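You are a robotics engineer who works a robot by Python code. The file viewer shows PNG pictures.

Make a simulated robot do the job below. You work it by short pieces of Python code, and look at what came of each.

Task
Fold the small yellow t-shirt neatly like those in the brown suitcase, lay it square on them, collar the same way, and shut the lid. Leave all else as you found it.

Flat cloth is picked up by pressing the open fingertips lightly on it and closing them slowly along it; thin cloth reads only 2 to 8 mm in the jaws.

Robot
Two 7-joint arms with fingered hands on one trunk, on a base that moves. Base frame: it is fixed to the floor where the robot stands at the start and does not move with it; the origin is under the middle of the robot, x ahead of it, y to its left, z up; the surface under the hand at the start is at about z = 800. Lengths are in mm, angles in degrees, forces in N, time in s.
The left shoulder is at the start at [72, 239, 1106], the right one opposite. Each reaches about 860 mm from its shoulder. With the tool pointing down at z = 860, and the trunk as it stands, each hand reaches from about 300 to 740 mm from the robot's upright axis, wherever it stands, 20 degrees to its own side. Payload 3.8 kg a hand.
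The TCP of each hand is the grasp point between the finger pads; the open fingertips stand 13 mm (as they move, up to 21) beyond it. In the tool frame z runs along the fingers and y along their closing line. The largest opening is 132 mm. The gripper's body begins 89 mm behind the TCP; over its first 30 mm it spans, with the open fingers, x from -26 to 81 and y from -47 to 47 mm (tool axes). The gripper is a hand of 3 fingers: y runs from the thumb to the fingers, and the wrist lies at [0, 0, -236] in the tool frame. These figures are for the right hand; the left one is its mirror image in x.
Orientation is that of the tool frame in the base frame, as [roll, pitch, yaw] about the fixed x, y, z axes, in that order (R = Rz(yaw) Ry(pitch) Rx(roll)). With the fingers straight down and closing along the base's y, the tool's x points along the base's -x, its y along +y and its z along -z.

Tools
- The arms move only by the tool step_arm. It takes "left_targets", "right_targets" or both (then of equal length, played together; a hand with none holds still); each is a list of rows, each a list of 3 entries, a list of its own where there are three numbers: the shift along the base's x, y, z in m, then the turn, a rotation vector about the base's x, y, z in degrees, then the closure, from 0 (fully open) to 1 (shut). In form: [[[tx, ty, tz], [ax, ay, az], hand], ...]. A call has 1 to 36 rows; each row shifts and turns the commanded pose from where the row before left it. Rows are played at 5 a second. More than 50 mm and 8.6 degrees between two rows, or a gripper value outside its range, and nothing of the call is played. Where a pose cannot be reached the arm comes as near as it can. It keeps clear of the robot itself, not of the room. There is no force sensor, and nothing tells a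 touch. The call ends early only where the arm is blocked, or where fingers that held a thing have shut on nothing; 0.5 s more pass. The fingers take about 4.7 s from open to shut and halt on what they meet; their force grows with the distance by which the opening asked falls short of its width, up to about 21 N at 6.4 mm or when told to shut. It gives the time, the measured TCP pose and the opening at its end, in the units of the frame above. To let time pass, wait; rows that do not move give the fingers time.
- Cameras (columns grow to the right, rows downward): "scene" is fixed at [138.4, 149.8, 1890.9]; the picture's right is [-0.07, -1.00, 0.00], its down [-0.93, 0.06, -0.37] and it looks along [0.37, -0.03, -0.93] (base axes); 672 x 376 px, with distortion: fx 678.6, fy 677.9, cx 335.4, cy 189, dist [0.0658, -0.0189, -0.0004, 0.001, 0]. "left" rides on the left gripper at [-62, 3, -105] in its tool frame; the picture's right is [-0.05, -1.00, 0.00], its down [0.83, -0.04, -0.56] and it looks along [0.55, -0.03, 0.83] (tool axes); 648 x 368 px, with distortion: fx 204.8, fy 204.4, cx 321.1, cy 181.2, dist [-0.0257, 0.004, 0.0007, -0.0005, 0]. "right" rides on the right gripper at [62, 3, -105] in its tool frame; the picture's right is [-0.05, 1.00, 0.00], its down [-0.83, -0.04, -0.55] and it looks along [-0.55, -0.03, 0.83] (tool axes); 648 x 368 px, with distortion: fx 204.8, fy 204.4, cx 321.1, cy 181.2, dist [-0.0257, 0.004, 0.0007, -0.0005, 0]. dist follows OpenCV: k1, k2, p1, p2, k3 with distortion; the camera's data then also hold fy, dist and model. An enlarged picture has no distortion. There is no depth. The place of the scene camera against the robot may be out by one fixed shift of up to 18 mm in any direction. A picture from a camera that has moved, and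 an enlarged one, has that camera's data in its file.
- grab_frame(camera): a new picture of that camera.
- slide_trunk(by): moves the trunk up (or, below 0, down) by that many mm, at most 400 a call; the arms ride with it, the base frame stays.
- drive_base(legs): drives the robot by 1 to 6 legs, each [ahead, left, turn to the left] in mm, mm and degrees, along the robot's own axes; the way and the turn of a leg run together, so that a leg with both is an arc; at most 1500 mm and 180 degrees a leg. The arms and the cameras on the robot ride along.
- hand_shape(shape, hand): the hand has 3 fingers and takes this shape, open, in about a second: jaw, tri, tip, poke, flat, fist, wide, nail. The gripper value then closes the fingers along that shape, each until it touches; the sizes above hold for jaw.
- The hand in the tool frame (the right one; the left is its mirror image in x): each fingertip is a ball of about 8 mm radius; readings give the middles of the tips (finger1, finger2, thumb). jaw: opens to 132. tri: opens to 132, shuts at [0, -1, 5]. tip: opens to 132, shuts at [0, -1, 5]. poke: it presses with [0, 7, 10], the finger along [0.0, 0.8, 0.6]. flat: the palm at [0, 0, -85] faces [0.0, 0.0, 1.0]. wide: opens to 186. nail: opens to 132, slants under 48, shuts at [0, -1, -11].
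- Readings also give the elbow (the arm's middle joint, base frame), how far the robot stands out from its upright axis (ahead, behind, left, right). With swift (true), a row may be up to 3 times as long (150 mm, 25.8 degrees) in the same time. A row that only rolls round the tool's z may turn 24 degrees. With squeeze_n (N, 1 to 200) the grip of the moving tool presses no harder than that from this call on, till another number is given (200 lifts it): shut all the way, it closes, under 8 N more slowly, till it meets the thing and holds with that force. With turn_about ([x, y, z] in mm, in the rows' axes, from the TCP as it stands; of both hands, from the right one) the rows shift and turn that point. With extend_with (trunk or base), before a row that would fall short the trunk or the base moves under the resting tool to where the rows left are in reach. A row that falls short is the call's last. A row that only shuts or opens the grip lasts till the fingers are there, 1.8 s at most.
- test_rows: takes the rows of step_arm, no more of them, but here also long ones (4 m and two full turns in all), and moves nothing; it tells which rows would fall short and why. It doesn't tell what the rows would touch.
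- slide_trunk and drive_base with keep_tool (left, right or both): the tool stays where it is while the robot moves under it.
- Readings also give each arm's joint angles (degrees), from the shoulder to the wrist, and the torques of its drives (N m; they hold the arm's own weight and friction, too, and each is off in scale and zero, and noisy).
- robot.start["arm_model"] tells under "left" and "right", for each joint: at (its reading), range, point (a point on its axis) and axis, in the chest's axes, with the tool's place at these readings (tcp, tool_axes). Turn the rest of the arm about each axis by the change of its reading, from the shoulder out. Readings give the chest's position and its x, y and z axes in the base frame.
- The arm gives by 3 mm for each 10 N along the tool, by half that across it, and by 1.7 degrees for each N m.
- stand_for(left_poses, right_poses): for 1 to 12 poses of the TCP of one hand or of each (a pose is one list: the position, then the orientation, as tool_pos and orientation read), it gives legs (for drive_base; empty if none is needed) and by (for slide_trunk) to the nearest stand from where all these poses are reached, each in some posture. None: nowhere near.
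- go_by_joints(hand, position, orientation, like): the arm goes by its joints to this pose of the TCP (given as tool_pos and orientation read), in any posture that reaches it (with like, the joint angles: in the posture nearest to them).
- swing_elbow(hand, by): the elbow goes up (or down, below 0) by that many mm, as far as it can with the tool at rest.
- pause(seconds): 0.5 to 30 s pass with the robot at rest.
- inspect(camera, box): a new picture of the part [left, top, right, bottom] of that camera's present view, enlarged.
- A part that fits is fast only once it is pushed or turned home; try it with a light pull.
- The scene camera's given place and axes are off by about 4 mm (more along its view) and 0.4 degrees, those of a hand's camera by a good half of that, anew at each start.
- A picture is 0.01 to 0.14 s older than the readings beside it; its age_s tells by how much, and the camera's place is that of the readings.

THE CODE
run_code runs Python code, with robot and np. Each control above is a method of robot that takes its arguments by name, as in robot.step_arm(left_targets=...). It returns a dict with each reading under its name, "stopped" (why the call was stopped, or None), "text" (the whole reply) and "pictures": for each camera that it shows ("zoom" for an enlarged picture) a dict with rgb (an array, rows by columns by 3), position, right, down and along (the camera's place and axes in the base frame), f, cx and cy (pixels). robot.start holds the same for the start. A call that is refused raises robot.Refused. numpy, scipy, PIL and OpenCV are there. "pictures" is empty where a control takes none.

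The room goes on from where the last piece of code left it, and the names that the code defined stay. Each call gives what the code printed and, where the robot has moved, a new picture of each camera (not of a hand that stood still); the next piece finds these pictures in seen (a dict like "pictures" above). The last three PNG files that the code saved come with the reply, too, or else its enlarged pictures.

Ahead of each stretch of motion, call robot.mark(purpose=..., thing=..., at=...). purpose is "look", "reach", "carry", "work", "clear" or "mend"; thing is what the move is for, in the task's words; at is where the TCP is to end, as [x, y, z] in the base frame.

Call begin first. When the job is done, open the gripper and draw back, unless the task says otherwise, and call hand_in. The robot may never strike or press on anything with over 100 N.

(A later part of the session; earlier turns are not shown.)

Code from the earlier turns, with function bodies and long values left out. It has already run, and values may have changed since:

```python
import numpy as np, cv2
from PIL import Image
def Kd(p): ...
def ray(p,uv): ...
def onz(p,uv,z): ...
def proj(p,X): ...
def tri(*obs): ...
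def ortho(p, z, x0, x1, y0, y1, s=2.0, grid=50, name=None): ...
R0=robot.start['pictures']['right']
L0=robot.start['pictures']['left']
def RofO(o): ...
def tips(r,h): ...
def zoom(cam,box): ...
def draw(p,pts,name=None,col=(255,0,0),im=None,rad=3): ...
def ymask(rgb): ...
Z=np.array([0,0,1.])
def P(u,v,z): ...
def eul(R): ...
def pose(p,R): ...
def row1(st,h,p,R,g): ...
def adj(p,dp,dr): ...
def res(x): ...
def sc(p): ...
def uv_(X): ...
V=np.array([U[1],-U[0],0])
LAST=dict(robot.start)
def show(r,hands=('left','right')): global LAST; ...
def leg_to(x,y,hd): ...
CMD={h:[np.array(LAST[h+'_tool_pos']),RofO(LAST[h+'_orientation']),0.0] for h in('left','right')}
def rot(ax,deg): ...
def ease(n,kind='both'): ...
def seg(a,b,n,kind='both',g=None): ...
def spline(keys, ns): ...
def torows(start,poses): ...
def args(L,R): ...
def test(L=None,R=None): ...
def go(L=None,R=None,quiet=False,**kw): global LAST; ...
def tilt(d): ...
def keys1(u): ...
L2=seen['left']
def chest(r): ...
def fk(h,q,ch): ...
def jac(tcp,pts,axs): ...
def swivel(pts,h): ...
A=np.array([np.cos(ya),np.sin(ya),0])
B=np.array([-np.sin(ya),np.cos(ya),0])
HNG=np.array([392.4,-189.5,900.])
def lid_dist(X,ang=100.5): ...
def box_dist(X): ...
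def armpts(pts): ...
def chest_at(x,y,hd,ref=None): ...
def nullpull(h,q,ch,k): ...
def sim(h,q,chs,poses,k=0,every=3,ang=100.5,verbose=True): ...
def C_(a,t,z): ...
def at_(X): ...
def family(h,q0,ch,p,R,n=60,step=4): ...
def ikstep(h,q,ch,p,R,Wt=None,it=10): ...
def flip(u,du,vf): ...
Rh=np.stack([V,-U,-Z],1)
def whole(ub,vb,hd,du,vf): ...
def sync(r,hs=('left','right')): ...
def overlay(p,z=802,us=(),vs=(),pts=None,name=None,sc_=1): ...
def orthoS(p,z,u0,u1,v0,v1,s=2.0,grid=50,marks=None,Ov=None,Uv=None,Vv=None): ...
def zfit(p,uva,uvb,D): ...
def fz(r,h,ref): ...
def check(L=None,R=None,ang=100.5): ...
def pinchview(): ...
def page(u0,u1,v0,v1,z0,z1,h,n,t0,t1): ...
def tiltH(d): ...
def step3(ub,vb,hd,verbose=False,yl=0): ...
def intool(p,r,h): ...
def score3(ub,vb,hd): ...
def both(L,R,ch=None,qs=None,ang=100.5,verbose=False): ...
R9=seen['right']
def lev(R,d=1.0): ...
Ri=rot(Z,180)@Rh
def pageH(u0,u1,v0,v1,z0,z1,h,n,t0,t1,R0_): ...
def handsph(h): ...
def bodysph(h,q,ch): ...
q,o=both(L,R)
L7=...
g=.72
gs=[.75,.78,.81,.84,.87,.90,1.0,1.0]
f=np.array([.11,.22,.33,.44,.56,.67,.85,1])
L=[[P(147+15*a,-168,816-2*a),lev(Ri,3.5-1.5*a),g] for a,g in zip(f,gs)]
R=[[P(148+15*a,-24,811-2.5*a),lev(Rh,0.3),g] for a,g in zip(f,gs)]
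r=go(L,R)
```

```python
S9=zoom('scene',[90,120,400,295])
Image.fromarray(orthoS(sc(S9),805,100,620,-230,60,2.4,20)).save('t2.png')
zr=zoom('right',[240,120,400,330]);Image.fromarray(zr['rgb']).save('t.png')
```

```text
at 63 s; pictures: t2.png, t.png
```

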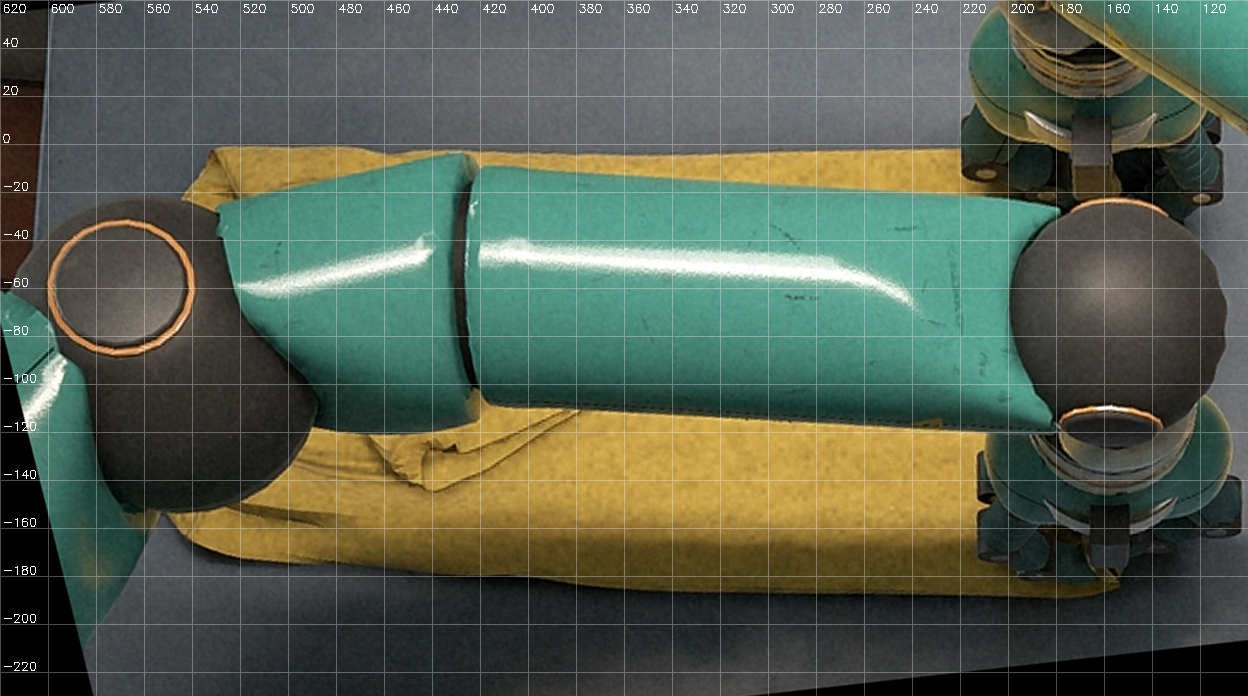

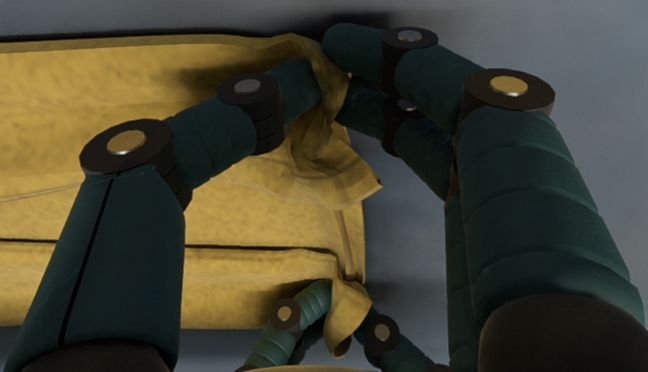

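```python
robot.mark(purpose='work',thing='small yellow t-shirt',at=[float(x) for x in P(506,-18,833)])
Lf=pageH(161,503,-168,-163,817,839,135,24,1,-15,Ri);Rf=pageH(162,505,-24,-18,812,834,135,24,0,-15,Rh)
q,o=both(Lf,Rf)
if check(Lf,Rf) and o[:,6].min()>8:
    r=go(Lf[:6],Rf[:6])
    zl=zoom('left',[160,0,520,230]);zr=zoom('right',[160,100,520,330]);Image.fromarray(np.hstack([zl['rgb'],zr['rgb']])).save('t.png')
```

```text
L lid 241 margin 7 err 0 | R lid 84 margin 21 err 0 | hands 15
left lid 299 margin 8 err 0 q end [ 84.  69. -64. 136. -99.  74.   3.]
right lid 137 margin 22 err 0 q end [ 126.   -1. -106.   44.  -67.   84.  -30.]
left_targets 24 max step 25.0 1.4
right_targets 24 max step 25.1 0.8
every row is in reach
left fingertips at the last pose, as now bent (base frame): [[523.0, 448.0, 833.0], [500.0, 452.0, 833.0], [509.0, 433.0, 841.0]]
right fingertips at the last pose, as now bent (base frame): [[664.0, 405.0, 833.0], [640.0, 408.0, 833.0], [655.0, 423.0, 832.0]]
t 64.9 stopped None base [135.7, 440.2, -17.0] chest [165.4, 431.8, 1109.2] trunk [-408.0, 73.0]
left [452.3, 149.9, 902.4] [-177.5, 0.1, 169.6] uv [ 206.4 -166.4  902.4] w 8.9 tips [[-12.3, 9.8, 3.9], [12.6, 10.4, 3.8], [0.1, -7.7, 2.3]]
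   q [114.0, 8.8, -68.3, 79.9, -93.6, 93.1, 11.2] tq [14.39, 3.08, 6.22, 0.08, 0.0, 0.05, -0.14] elbow [536.0, 446.0, 1111.1]
right [594.8, 124.3, 896.9] [177.1, 0.1, -10.5] uv [207.3 -21.6 896.9] w 9.6 tips [[12.1, 7.6, 2.5], [-11.1, 8.9, 3.7], [-0.5, -7.3, 1.2]]
   q [128.9, 58.6, -109.1, 95.5, -70.8, 70.4, -40.6] tq [15.79, 3.14, 5.57, -3.21, -0.05, -0.04, -0.01] elbow [360.1, -16.1, 1234.0]
left err [0.7 0.9 0.5] [-0.3 -0.1  0.1]
right err [1.3 0.5 0. ] [0.2 0.1 0. ]
at 65 s; pictures: scene, right, left, t.png
```

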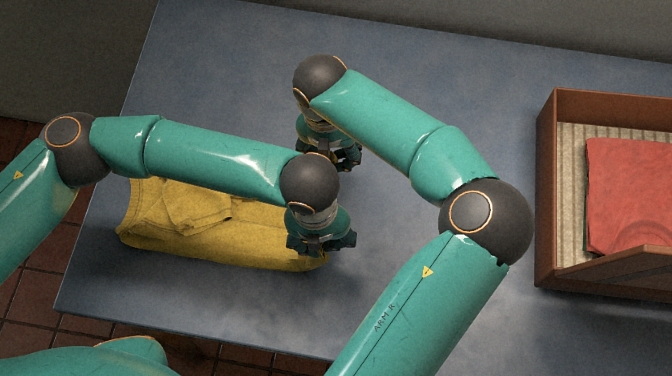

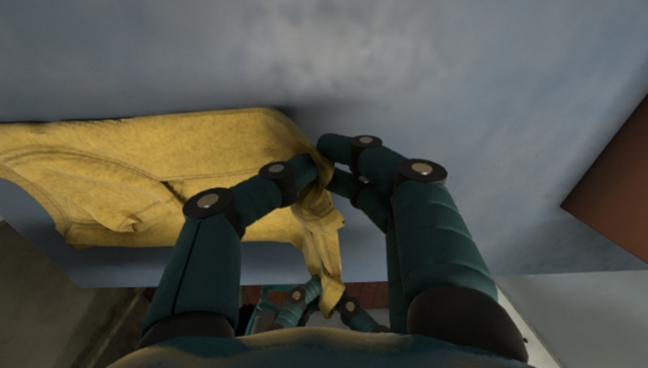

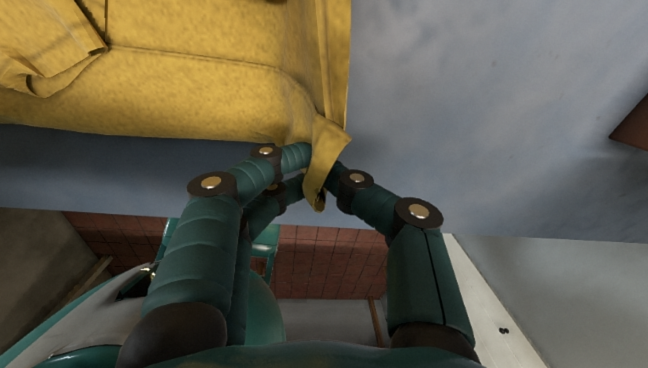

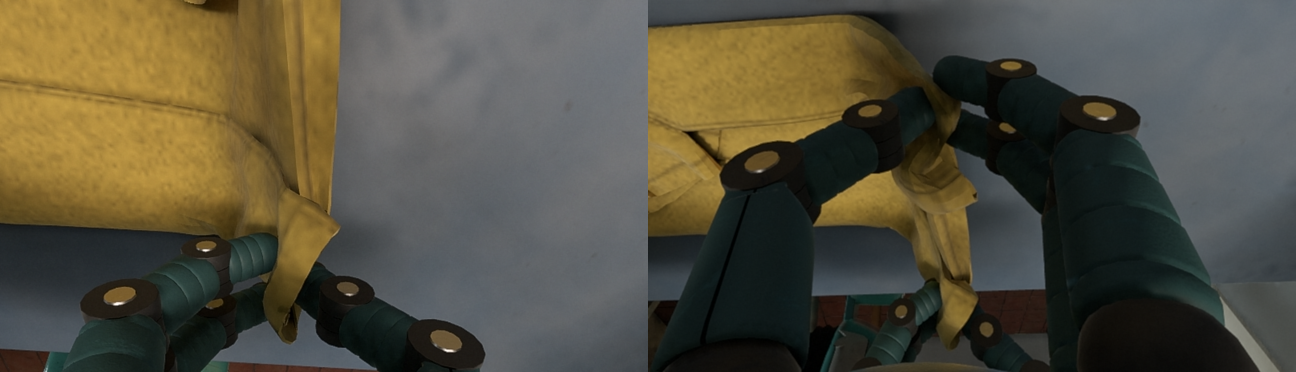

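```python
r=go(Lf[6:],Rf[6:])
S10=zoom('scene',[60,110,330,290]);L10=robot.grab_frame(camera='left')['pictures']['left'];R10=robot.grab_frame(camera='right')['pictures']['right']
Image.fromarray(orthoS(sc(S10),810,280,620,-230,60,3,20)).save('t2.png')
Image.fromarray(np.hstack([orthoS(L10,815,300,620,-230,60,2.4,20),orthoS(R10,810,300,620,-230,60,2.4,20)])).save('t.png')
```

```text
t 69.5 stopped None base [135.7, 440.2, -17.0] chest [164.9, 431.8, 1110.7] trunk [-408.0, 73.0]
left [510.5, 441.7, 839.1] [-164.9, -0.1, 169.3] uv [ 504.  -162.4  839.1] w 7.6 tips [[-12.3, 9.8, 3.9], [12.6, 10.4, 3.8], [0.1, -7.7, 2.3]]
   q [76.5, 65.9, -55.5, 135.8, -100.5, 79.3, 1.3] tq [9.32, 5.16, 5.27, 1.37, -0.07, -0.32, -0.1] elbow [554.9, 798.9, 1050.1]
right [653.9, 416.7, 833.7] [165.3, -0.2, -10.5] uv [505.5 -16.9 833.7] w 9.6 tips [[12.1, 7.6, 2.5], [-11.1, 8.9, 3.7], [0.2, -6.2, 0.5]]
   q [126.1, -1.5, -106.8, 43.6, -66.2, 83.8, -30.3] tq [16.32, 6.62, 2.41, -3.87, -0.27, -0.06, -0.01] elbow [452.0, 281.9, 1143.1]
left err [0.8 0.8 0.1] [-0.1  0.1 -0.2]
right err [ 1.2  0.3 -0.3] [ 0.3 -0.3  0. ]
at 70 s; pictures: scene, right, left, t2.png, t.png
```

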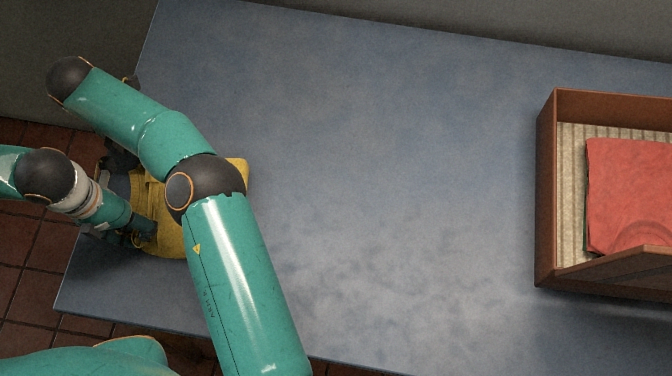

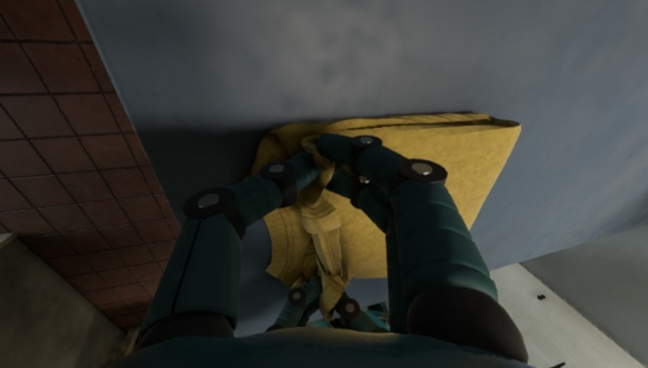

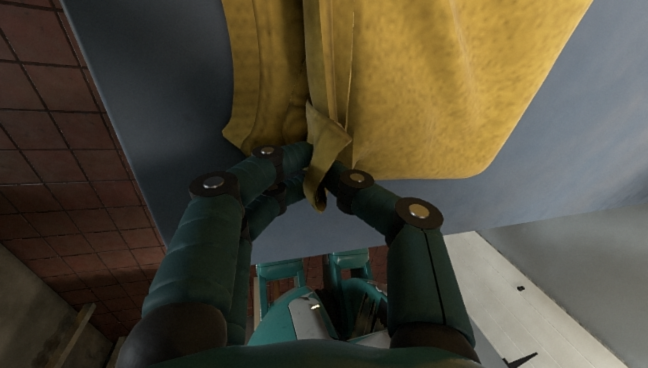

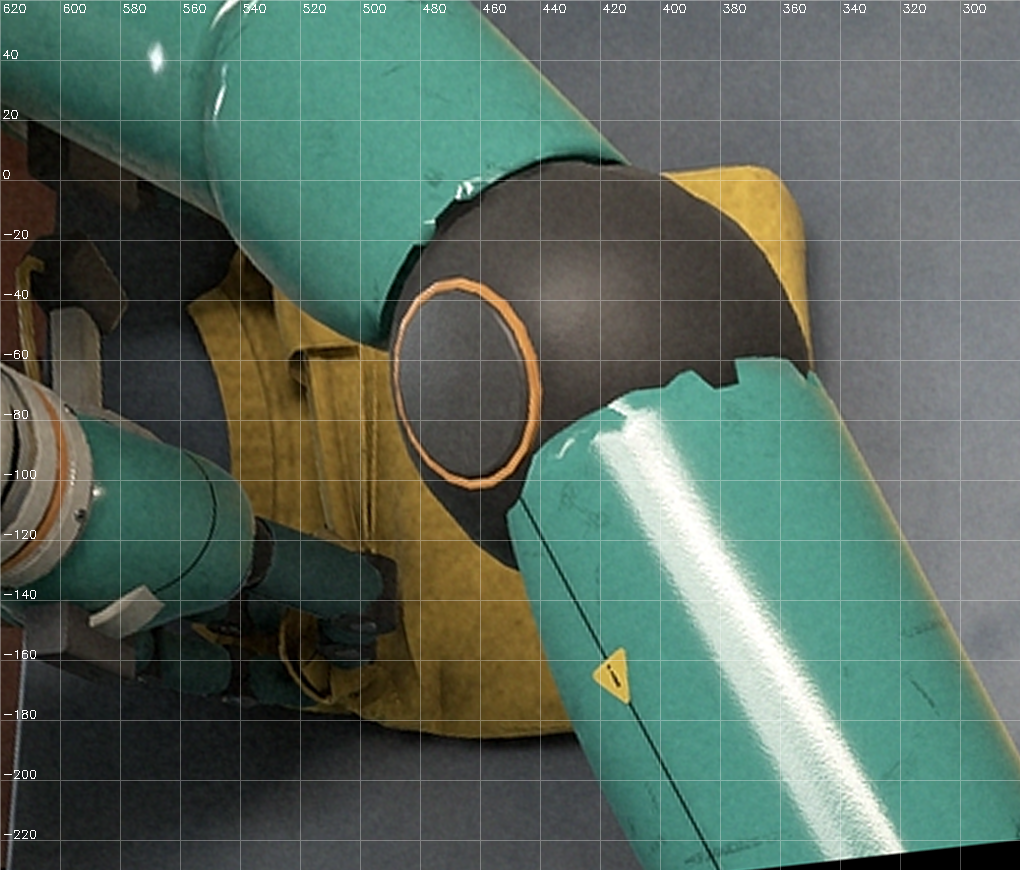

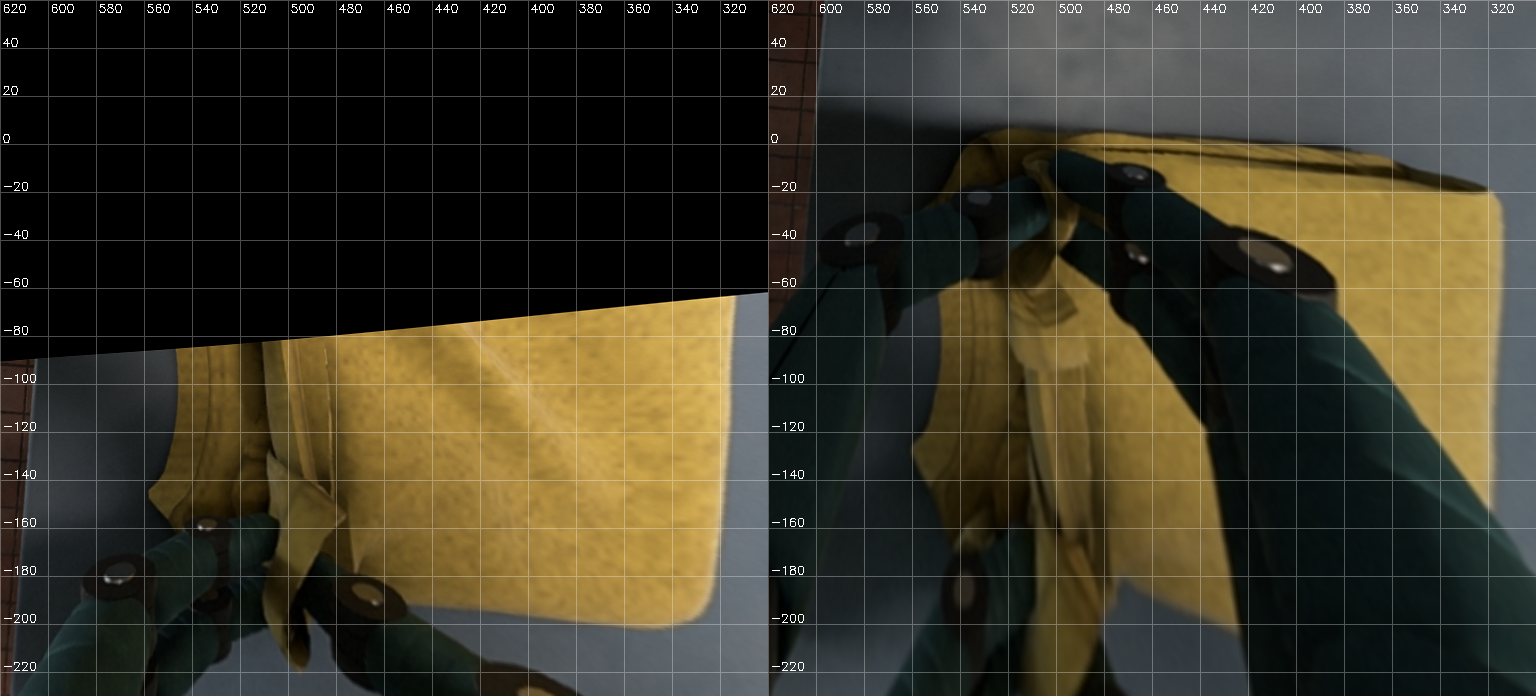

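```python
show(LAST)
S10f=robot.grab_frame(camera='scene')['pictures']['scene']
print('far fold corner',[ (uv_(x[0]),x[1]) for x in [tri((sc(S10f),(246,160)),(R10,(519,124)))]])
zr=zoom('right',[230,100,560,330]);zl=zoom('left',[200,0,520,230]);zr2=zoom('right',[400,85,560,175])
Image.fromarray(np.vstack([np.hstack([zl['rgb'],zr['rgb']]),np.hstack([zr2['rgb'],zoom('right',[240,170,400,320])['rgb']])])).save('t.png')
```

```text
t 69.5 stopped None base [135.7, 440.2, -17.0] chest [164.9, 431.8, 1110.7] trunk [-408.0, 73.0]
left [510.5, 441.7, 839.1] [-164.9, -0.1, 169.3] uv [ 504.  -162.4  839.1] w 7.6 tips [[-12.3, 9.8, 3.9], [12.6, 10.4, 3.8], [0.1, -7.7, 2.3]]
   q [76.5, 65.9, -55.5, 135.8, -100.5, 79.3, 1.3] tq [9.32, 5.16, 5.27, 1.37, -0.07, -0.32, -0.1] elbow [554.9, 798.9, 1050.1]
right [653.9, 416.7, 833.7] [165.3, -0.2, -10.5] uv [505.5 -16.9 833.7] w 9.6 tips [[12.1, 7.6, 2.5], [-11.1, 8.9, 3.7], [0.2, -6.2, 0.5]]
   q [126.1, -1.5, -106.8, 43.6, -66.2, 83.8, -30.3] tq [16.32, 6.62, 2.41, -3.87, -0.27, -0.06, -0.01] elbow [452.0, 281.9, 1143.1]
far fold corner [(array([356.2,  -7.6, 831.5]), [0.4, 0.4])]
at 71 s; pictures: t.png
```

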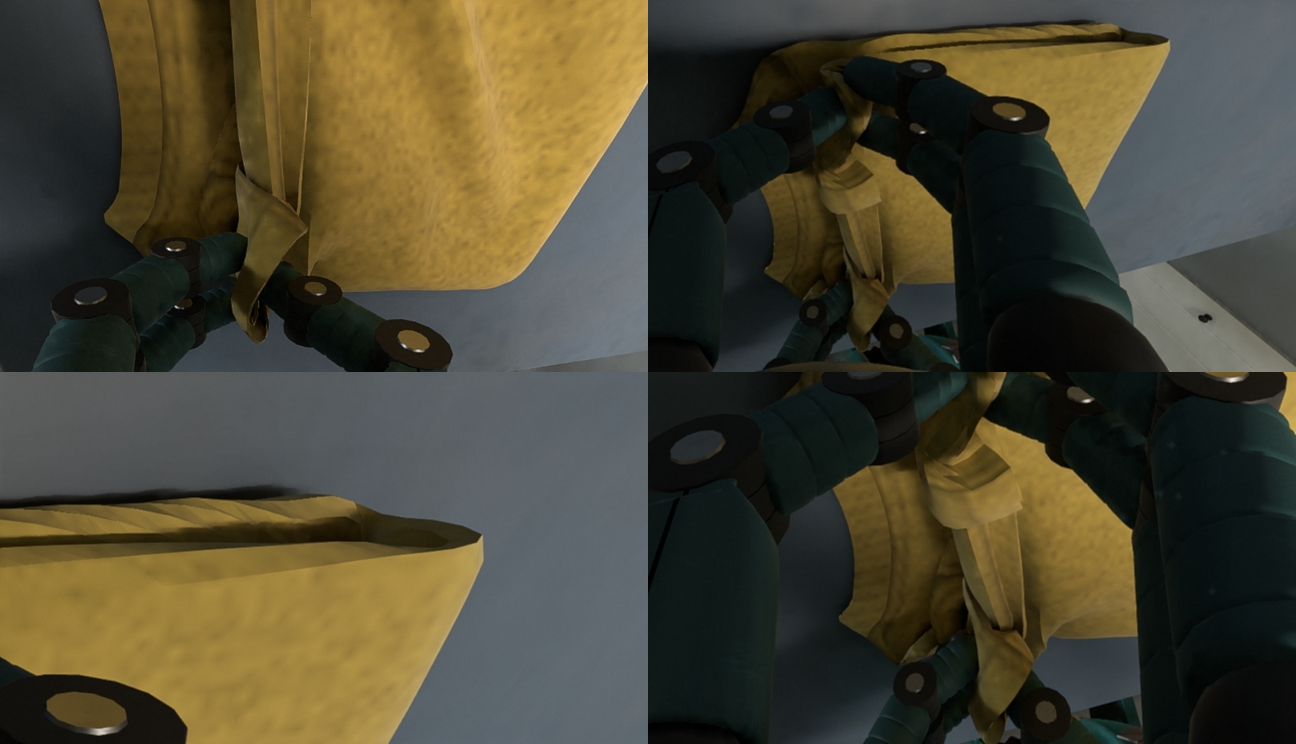

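```python
robot.mark(purpose='clear',thing='small yellow t-shirt',at=[float(x) for x in P(522,-18,834)])
gs=[.88,.84,.80,.77];f=[.1,.4,.7,1]
L=[[P(503+18*a,-163,839),rot(V,-15+5*a)@Ri,g] for a,g in zip(f,gs)];R=[[P(505+18*a,-18,834),rot(V,-15+5*a)@Rh,g] for a,g in zip(f,gs)]
q,o=both(L,R)
if check(L,R):
    r=go(L,R)
    for h in('left','right'): print(h,uv_(tips(r,h)))
    zr=zoom('right',[200,100,480,330]);zl=zoom('left',[180,0,460,230]);Image.fromarray(np.hstack([zl['rgb'],zr['rgb']])).save('t.png')
```

```text
L lid 595 margin 8 err 0 | R lid 360 margin 21 err 0 | hands 16
left lid 700 margin 8 err 0 q end [  79.   66.  -57.  136. -100.   84.    2.]
right lid 413 margin 21 err 0 q end [ 126.   -1. -105.   45.  -66.   81.  -30.]
left_targets 4 max step 5.4 1.5
right_targets 4 max step 5.4 1.5
every row is in reach
left fingertips at the last pose, as now bent (base frame): [[527.0, 466.0, 833.0], [503.0, 470.0, 833.0], [512.0, 451.0, 838.0]]
right fingertips at the last pose, as now bent (base frame): [[667.0, 424.0, 832.0], [644.0, 427.0, 831.0], [658.0, 441.0, 831.0]]
t 71.9 stopped None base [135.7, 440.2, -17.0] chest [165.0, 431.8, 1110.7] trunk [-408.0, 73.0]
left [512.9, 459.0, 839.0] [-169.9, 0.0, 169.4] uv [ 521.4 -163.2  839. ] w 30.4 tips [[-12.4, 23.0, 5.4], [11.1, 22.8, 5.5], [0.7, -23.9, 3.9]]
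   q [78.3, 66.0, -56.7, 135.9, -99.5, 83.8, 2.2] tq [9.43, 5.05, 5.5, 0.8, -0.13, -0.13, -0.06] elbow [557.9, 796.0, 1055.9]
right [656.9, 434.7, 833.4] [170.1, -0.1, -10.5] uv [523.8 -17.2 833.4] w 30.4 tips [[12.1, 23.2, 4.4], [-12.1, 23.1, 5.5], [0.2, -23.7, 4.6]]
   q [125.7, -0.6, -104.7, 44.6, -65.7, 80.5, -30.0] tq [16.74, 6.91, 2.87, -3.41, -0.15, 0.03, 0.0] elbow [453.0, 277.1, 1143.9]
left err [-0.1  0.4  0. ] [-0.1  0.  -0.1]
right err [ 0.9  0.6 -0.6] [ 0.1 -0.1  0. ]
left [[ 543.1 -150.8  829.7]
 [ 542.9 -174.3  829.6]
 [ 497.2 -163.9  839.4]]
right [[500.2  -5.1 833.1]
 [500.1 -29.3 831.9]
 [546.3 -17.  824.8]]
at 72 s; pictures: scene, right, left, t.png
```

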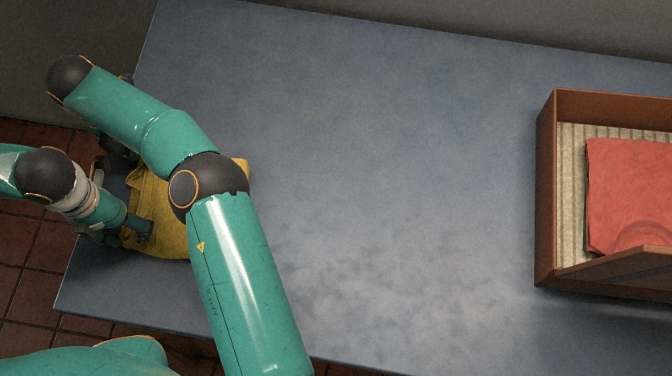

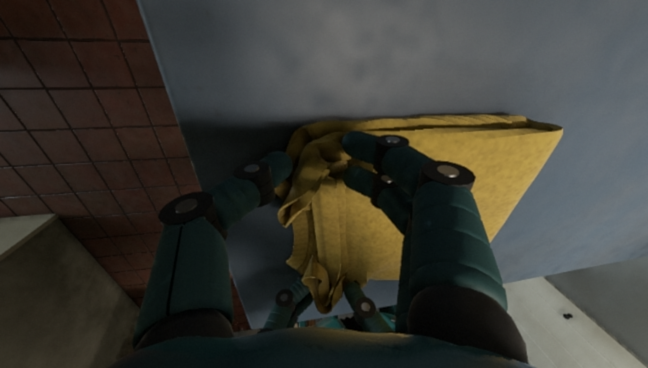

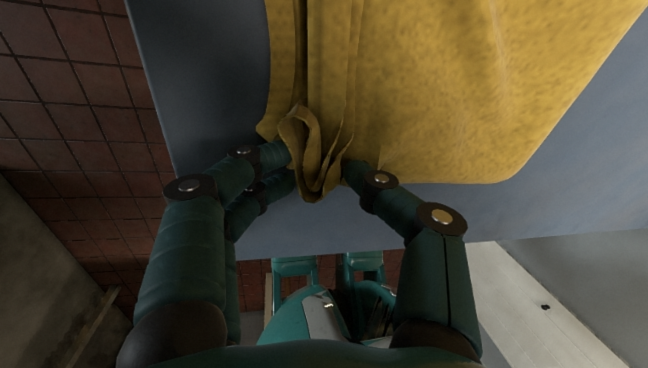

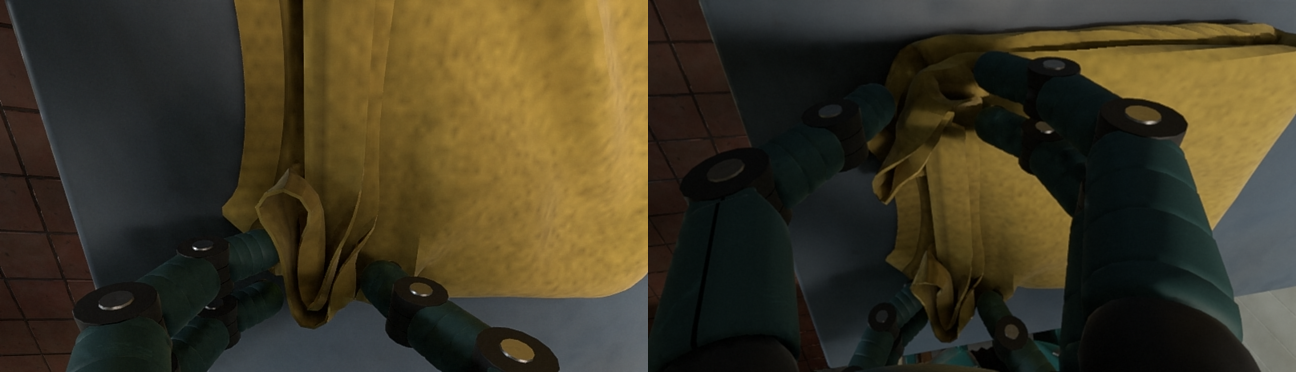

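```python
robot.mark(purpose='work',thing='small yellow t-shirt',at=[float(x) for x in P(566,-20,831)])
L=seg(CMD['left'],[P(564,-161,836),rot(V,2)@Ri,.77],7,'lin');R=seg(CMD['right'],[P(566,-20,832),rot(V,2)@Rh,.77],7,'lin')
q,o=both(L,R)
if check(L,R):
    r=go(L,R)
    for h in('left','right'): print(h,uv_(tips(r,h)))
    zr=zoom('right',[250,100,530,330]);zl=zoom('left',[230,0,510,230]);Image.fromarray(np.hstack([zl['rgb'],zr['rgb']])).save('t.png')
    Image.fromarray(orthoS(sc(zoom('scene',[60,110,330,290])),810,320,620,-220,40,3,20)).save('t2.png')
```

```text
L lid 612 margin 8 err 0 | R lid 355 margin 22 err 0 | hands 12
left lid 694 margin 8 err 0 q end [ 83.  66. -62. 135. -98.  93.   3.]
right lid 408 margin 23 err 0 q end [ 124.    2. -100.   48.  -65.   71.  -29.]
left_targets 7 max step 6.2 1.7
right_targets 7 max step 6.2 1.7
every row is in reach
left fingertips at the last pose, as now bent (base frame): [[539.0, 521.0, 832.0], [516.0, 526.0, 832.0], [519.0, 477.0, 831.0]]
right fingertips at the last pose, as now bent (base frame): [[670.0, 452.0, 826.0], [647.0, 456.0, 826.0], [667.0, 500.0, 828.0]]
t 74.1 stopped None base [135.7, 440.1, -17.0] chest [165.0, 431.6, 1110.7] trunk [-408.0, 73.0]
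left [523.3, 500.8, 835.9] [178.1, 0.1, 169.6] uv [ 564.4 -160.6  835.9] w 30.7 tips [[-12.4, 23.0, 5.4], [11.1, 22.8, 5.5], [0.7, -23.9, 3.9]]
   q [81.7, 66.0, -60.2, 135.3, -98.5, 93.9, 3.3] tq [9.76, 4.96, 5.3, 0.72, -0.11, -0.01, -0.08] elbow [563.0, 789.0, 1066.1]
right [663.0, 476.4, 831.7] [-177.9, -0.3, -10.5] uv [565.9 -18.8 831.7] w 30.4 tips [[12.1, 23.2, 4.4], [-12.1, 23.1, 5.5], [0.2, -23.7, 4.6]]
   q [124.1, 1.9, -100.4, 48.2, -65.1, 71.3, -29.2] tq [16.08, 6.03, 3.65, -3.07, -0.09, -0.16, 0.04] elbow [456.0, 263.0, 1142.0]
left err [ 0.5  0.3 -0.1] [-0.1 -0.1  0.1]
right err [ 1.2 -0.3 -0.3] [ 0.  -0.3  0. ]
left [[ 587.6 -148.2  831.3]
 [ 587.4 -171.7  831.1]
 [ 540.7 -161.3  831.2]]
right [[542.9  -6.7 826.5]
 [543.  -30.9 825.3]
 [589.7 -18.6 828. ]]
at 74 s; pictures: scene, right, left, t.png, t2.png
```

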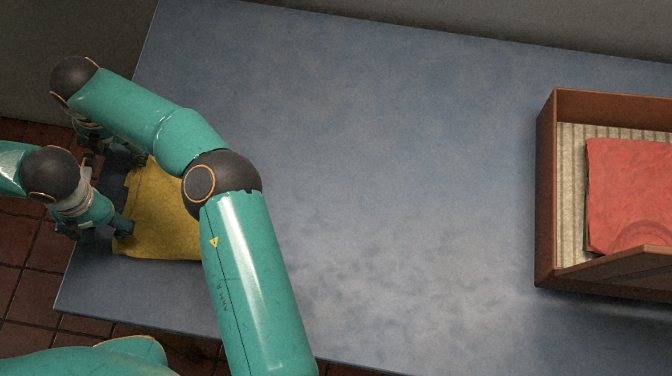

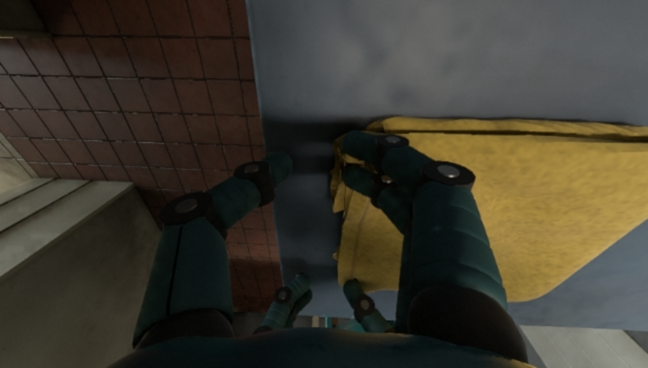

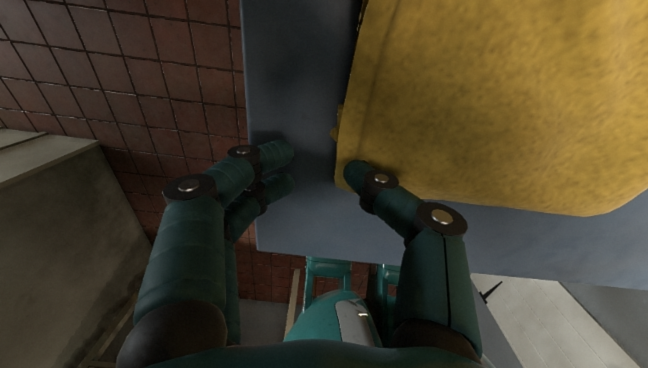

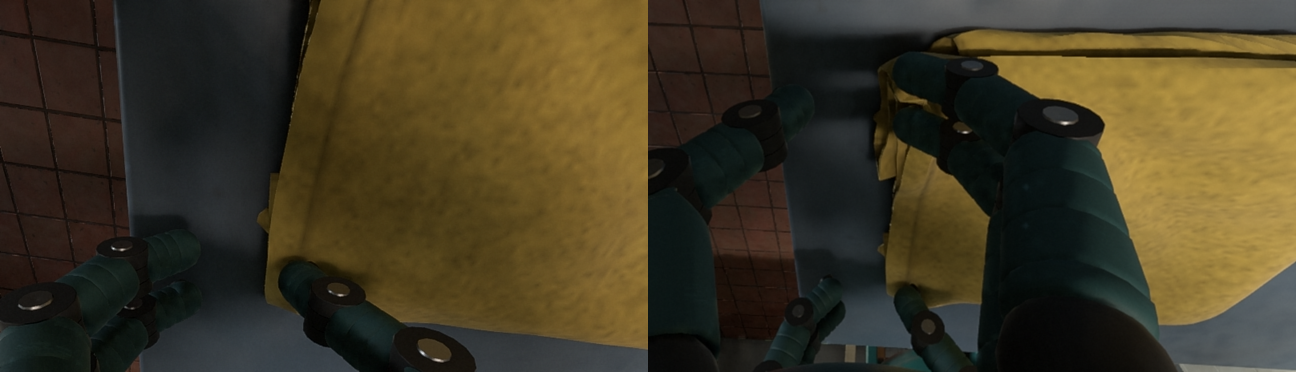

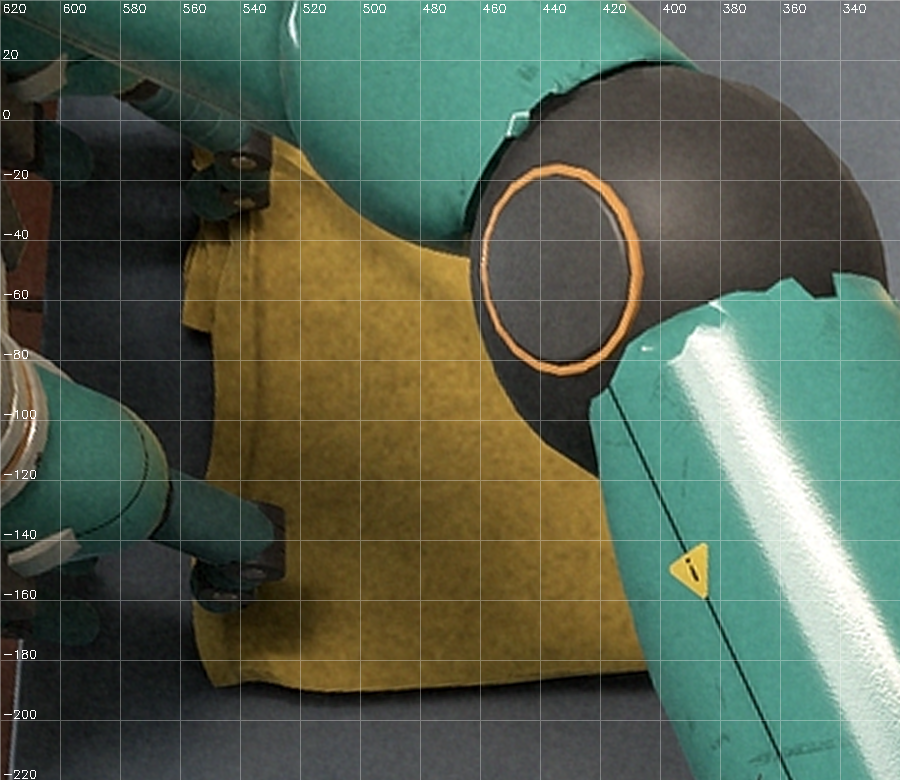

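```python
r4=LAST
c1=zoom('scene',[520,190,672,310]);c2=zoom('scene',[520,75,672,195])
Image.fromarray(np.vstack([cv2.resize(c2['rgb'],None,fx=1.5,fy=1.5),cv2.resize(c1['rgb'],None,fx=1.5,fy=1.5)])).save('t.png')
L11=robot.grab_frame(camera='left')['pictures']['left']
Image.fromarray(np.vstack([np.hstack([L11['rgb'],L10['rgb']]),np.hstack([R9['rgb'],L7['rgb']]),np.hstack([L0['rgb'],L2['rgb']])])).save('t2.png')
for uv in((256,249),(640,291)): X=onz(L11,uv,800);print(X,at_(X))
```

```text
[411.4 588.  800. ] [-145.8 -763.9  800. ]
[286.6 133.1 800. ] [-171.6 -292.9  800. ]
at 74 s; pictures: t.png, t2.png
```

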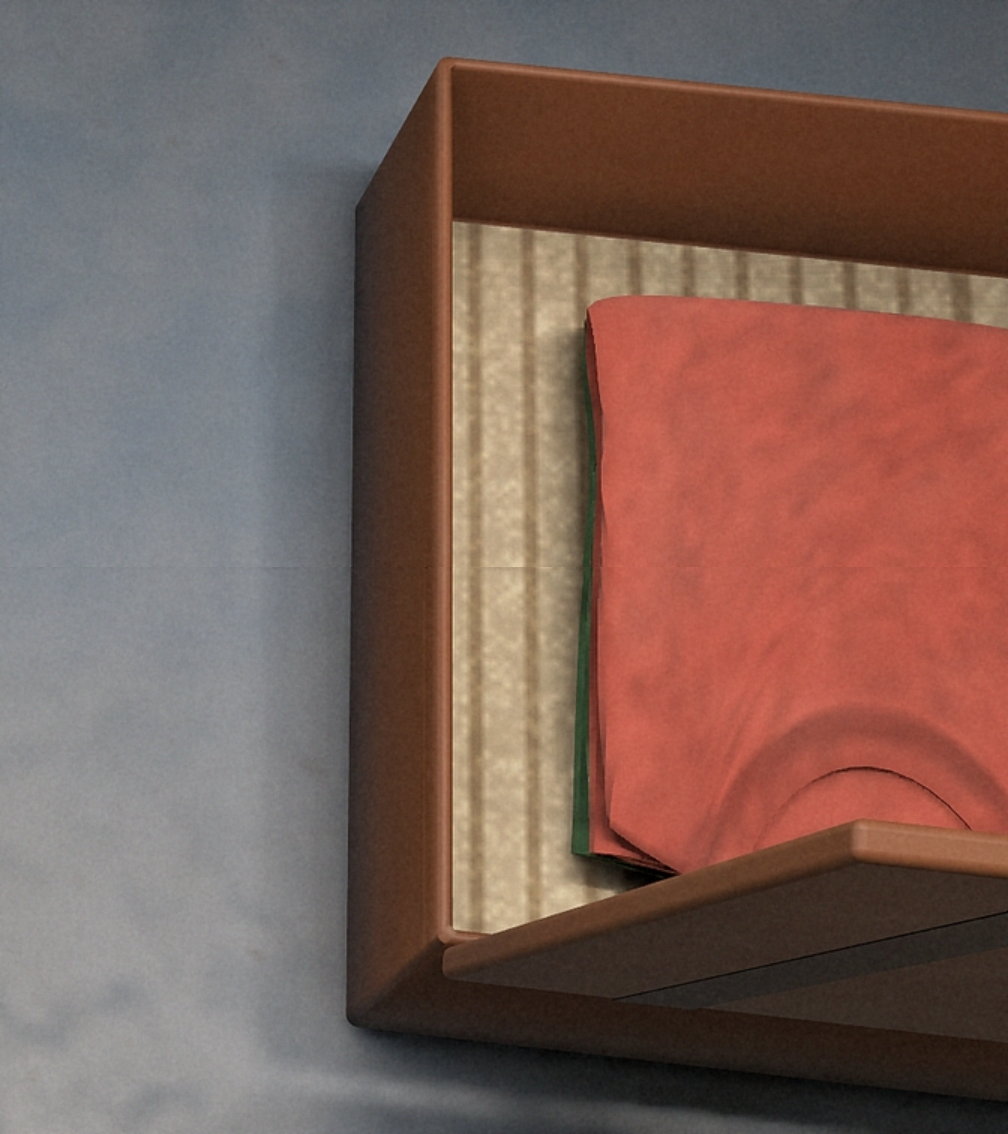

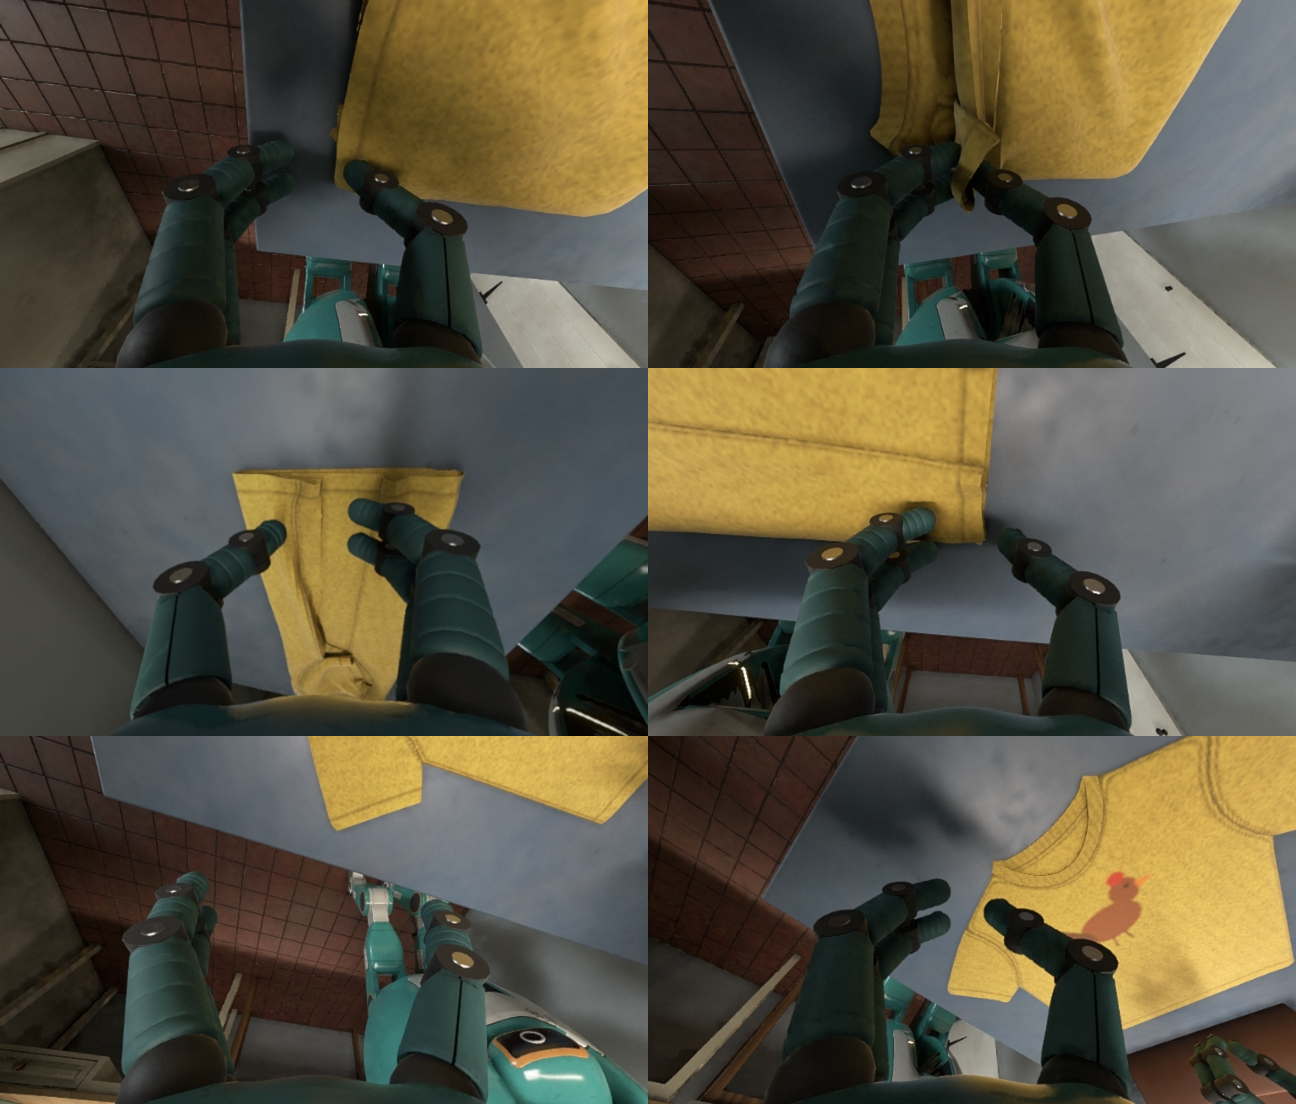

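```python
def cs(u,v): 
    return (sc(c2),(u/1.5,v/1.5)) if v<567 else (sc(c1),(u/1.5,(v-567)/1.5))
FLb=onz(*cs(356,207),800);NLb=onz(*cs(347,1022),800);print('bottom',FLb,NLb,np.linalg.norm(FLb-NLb),np.degrees(np.arctan2(*(FLb-NLb)[1::-1])))
for z in(890,900,910): a_=onz(*cs(441,58),z);b_=onz(*cs(1008,112),z);print(z,at_(a_),at_(b_),np.degrees(np.arctan2(*(a_-b_)[1::-1]))-90,'inner',at_(onz(*cs(453,68),z)),at_(onz(*cs(453,931),z)))
print('floor',at_(onz(*cs(453,220),808)),at_(onz(*cs(1008,274),808)))
for n,uv,z in(('farleft',(590,302),840),('far',(800,305),840),('far',(1008,324),840),('left',(603,430),838),('left',(607,700),838),('shoulder',(610,822),838),('green',(573,853),818),('neck',(860,767),838)): print(n,at_(onz(*cs(*uv),z)))
for z in(1190,1205,1220): print('lid',z,at_(onz(*cs(857,822),z)),at_(onz(*cs(857,862),z)))
print('lid hinge end',at_(onz(*cs(445,948),905)),at_(onz(*cs(445,972),903)))
im=orthoS(sc(zoom('scene',[500,75,672,310])),838,-260,20,-20,330,3,20,Ov=HNG*[1,1,0],Uv=B,Vv=A)
# first view of the stack, in the frame the suitcase had then
H0=np.array([391.6,-177.9,0]);y0=np.radians(-12.9);A0=np.array([np.cos(y0),np.sin(y0),0]);B0=np.array([-np.sin(y0),np.cos(y0),0])
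im2=orthoS(R0,838,-340,20,-20,330,3,20,Ov=H0,Uv=B0,Vv=A0)
Image.fromarray(np.hstack([im,im2])).save('t.png')
def inrobot(p,x,y,hd):
    M=rot(Z,-hd);q=dict(p);q['position']=M@(np.array(p['position'])-[x,y,0])
    for k in('right','down','along'):q[k]=M@np.array(p[k])
    return q
l11=inrobot(L11,135.7,440.2,-17);l0=inrobot(L0,0,0,0);r9=inrobot(R9,135.7,440.2,-17);l2=inrobot(L2,54.7,225.9,-10.6)
print('torso bottom',tri((l11,(335,290)),(l0,(392,236)),(r9,(556,305))))
print('knee top',tri((l11,(327,262)),(l0,(377,215))))
```

```text
bottom [ 693.3 -247.6  800. ] [ 391.9 -189.7  800. ] 306.9792370328443 -10.871300530337981
890 [319.5  -1.7 890. ] [325.6 196.1 890. ] -10.419863076850817 inner [316.    2.6 890. ] [  8.6   9.3 890. ]
900 [313.2  -4.6 900. ] [319.3 191.4 900. ] -10.419863076850788 inner [309.7  -0.3 900. ] [  5.5   6.4 900. ]
910 [306.9  -7.4 910. ] [312.9 186.6 910. ] -10.419863076850845 inner [303.5  -3.2 910. ] [  2.3   3.5 910. ]
floor [301.5  27.4 808. ] [307.9 232.7 808. ]
farleft [257.1  67.8 840. ]
far [266.5 142.7 840. ]
far [269.4 216.6 840. ]
left [208.   73.4 838. ]
left [114.9  75.3 838. ]
shoulder [ 70.9  76.5 838. ]
green [ 65.   70.7 818. ]
neck [102.6 160.9 838. ]
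lid 1190 [ -47.8   11.3 1190. ] [ -57.3   11.1 1190. ]
lid 1205 [ -53.3    5.  1205. ] [ -62.6    4.7 1205. ]
lid 1220 [ -58.9   -1.3 1220. ] [ -68.    -1.6 1220. ]
lid hinge end [ -2.    2.6 905. ] [ -9.1   3.4 903. ]
torso bottom (array([ 10.3,  98.5, 709.8]), [12.5, 10.7, 2.7])
knee top (array([ 22.5, 122.8, 650.8]), [19.1, 19.1])
at 74 s; pictures: t.png
```

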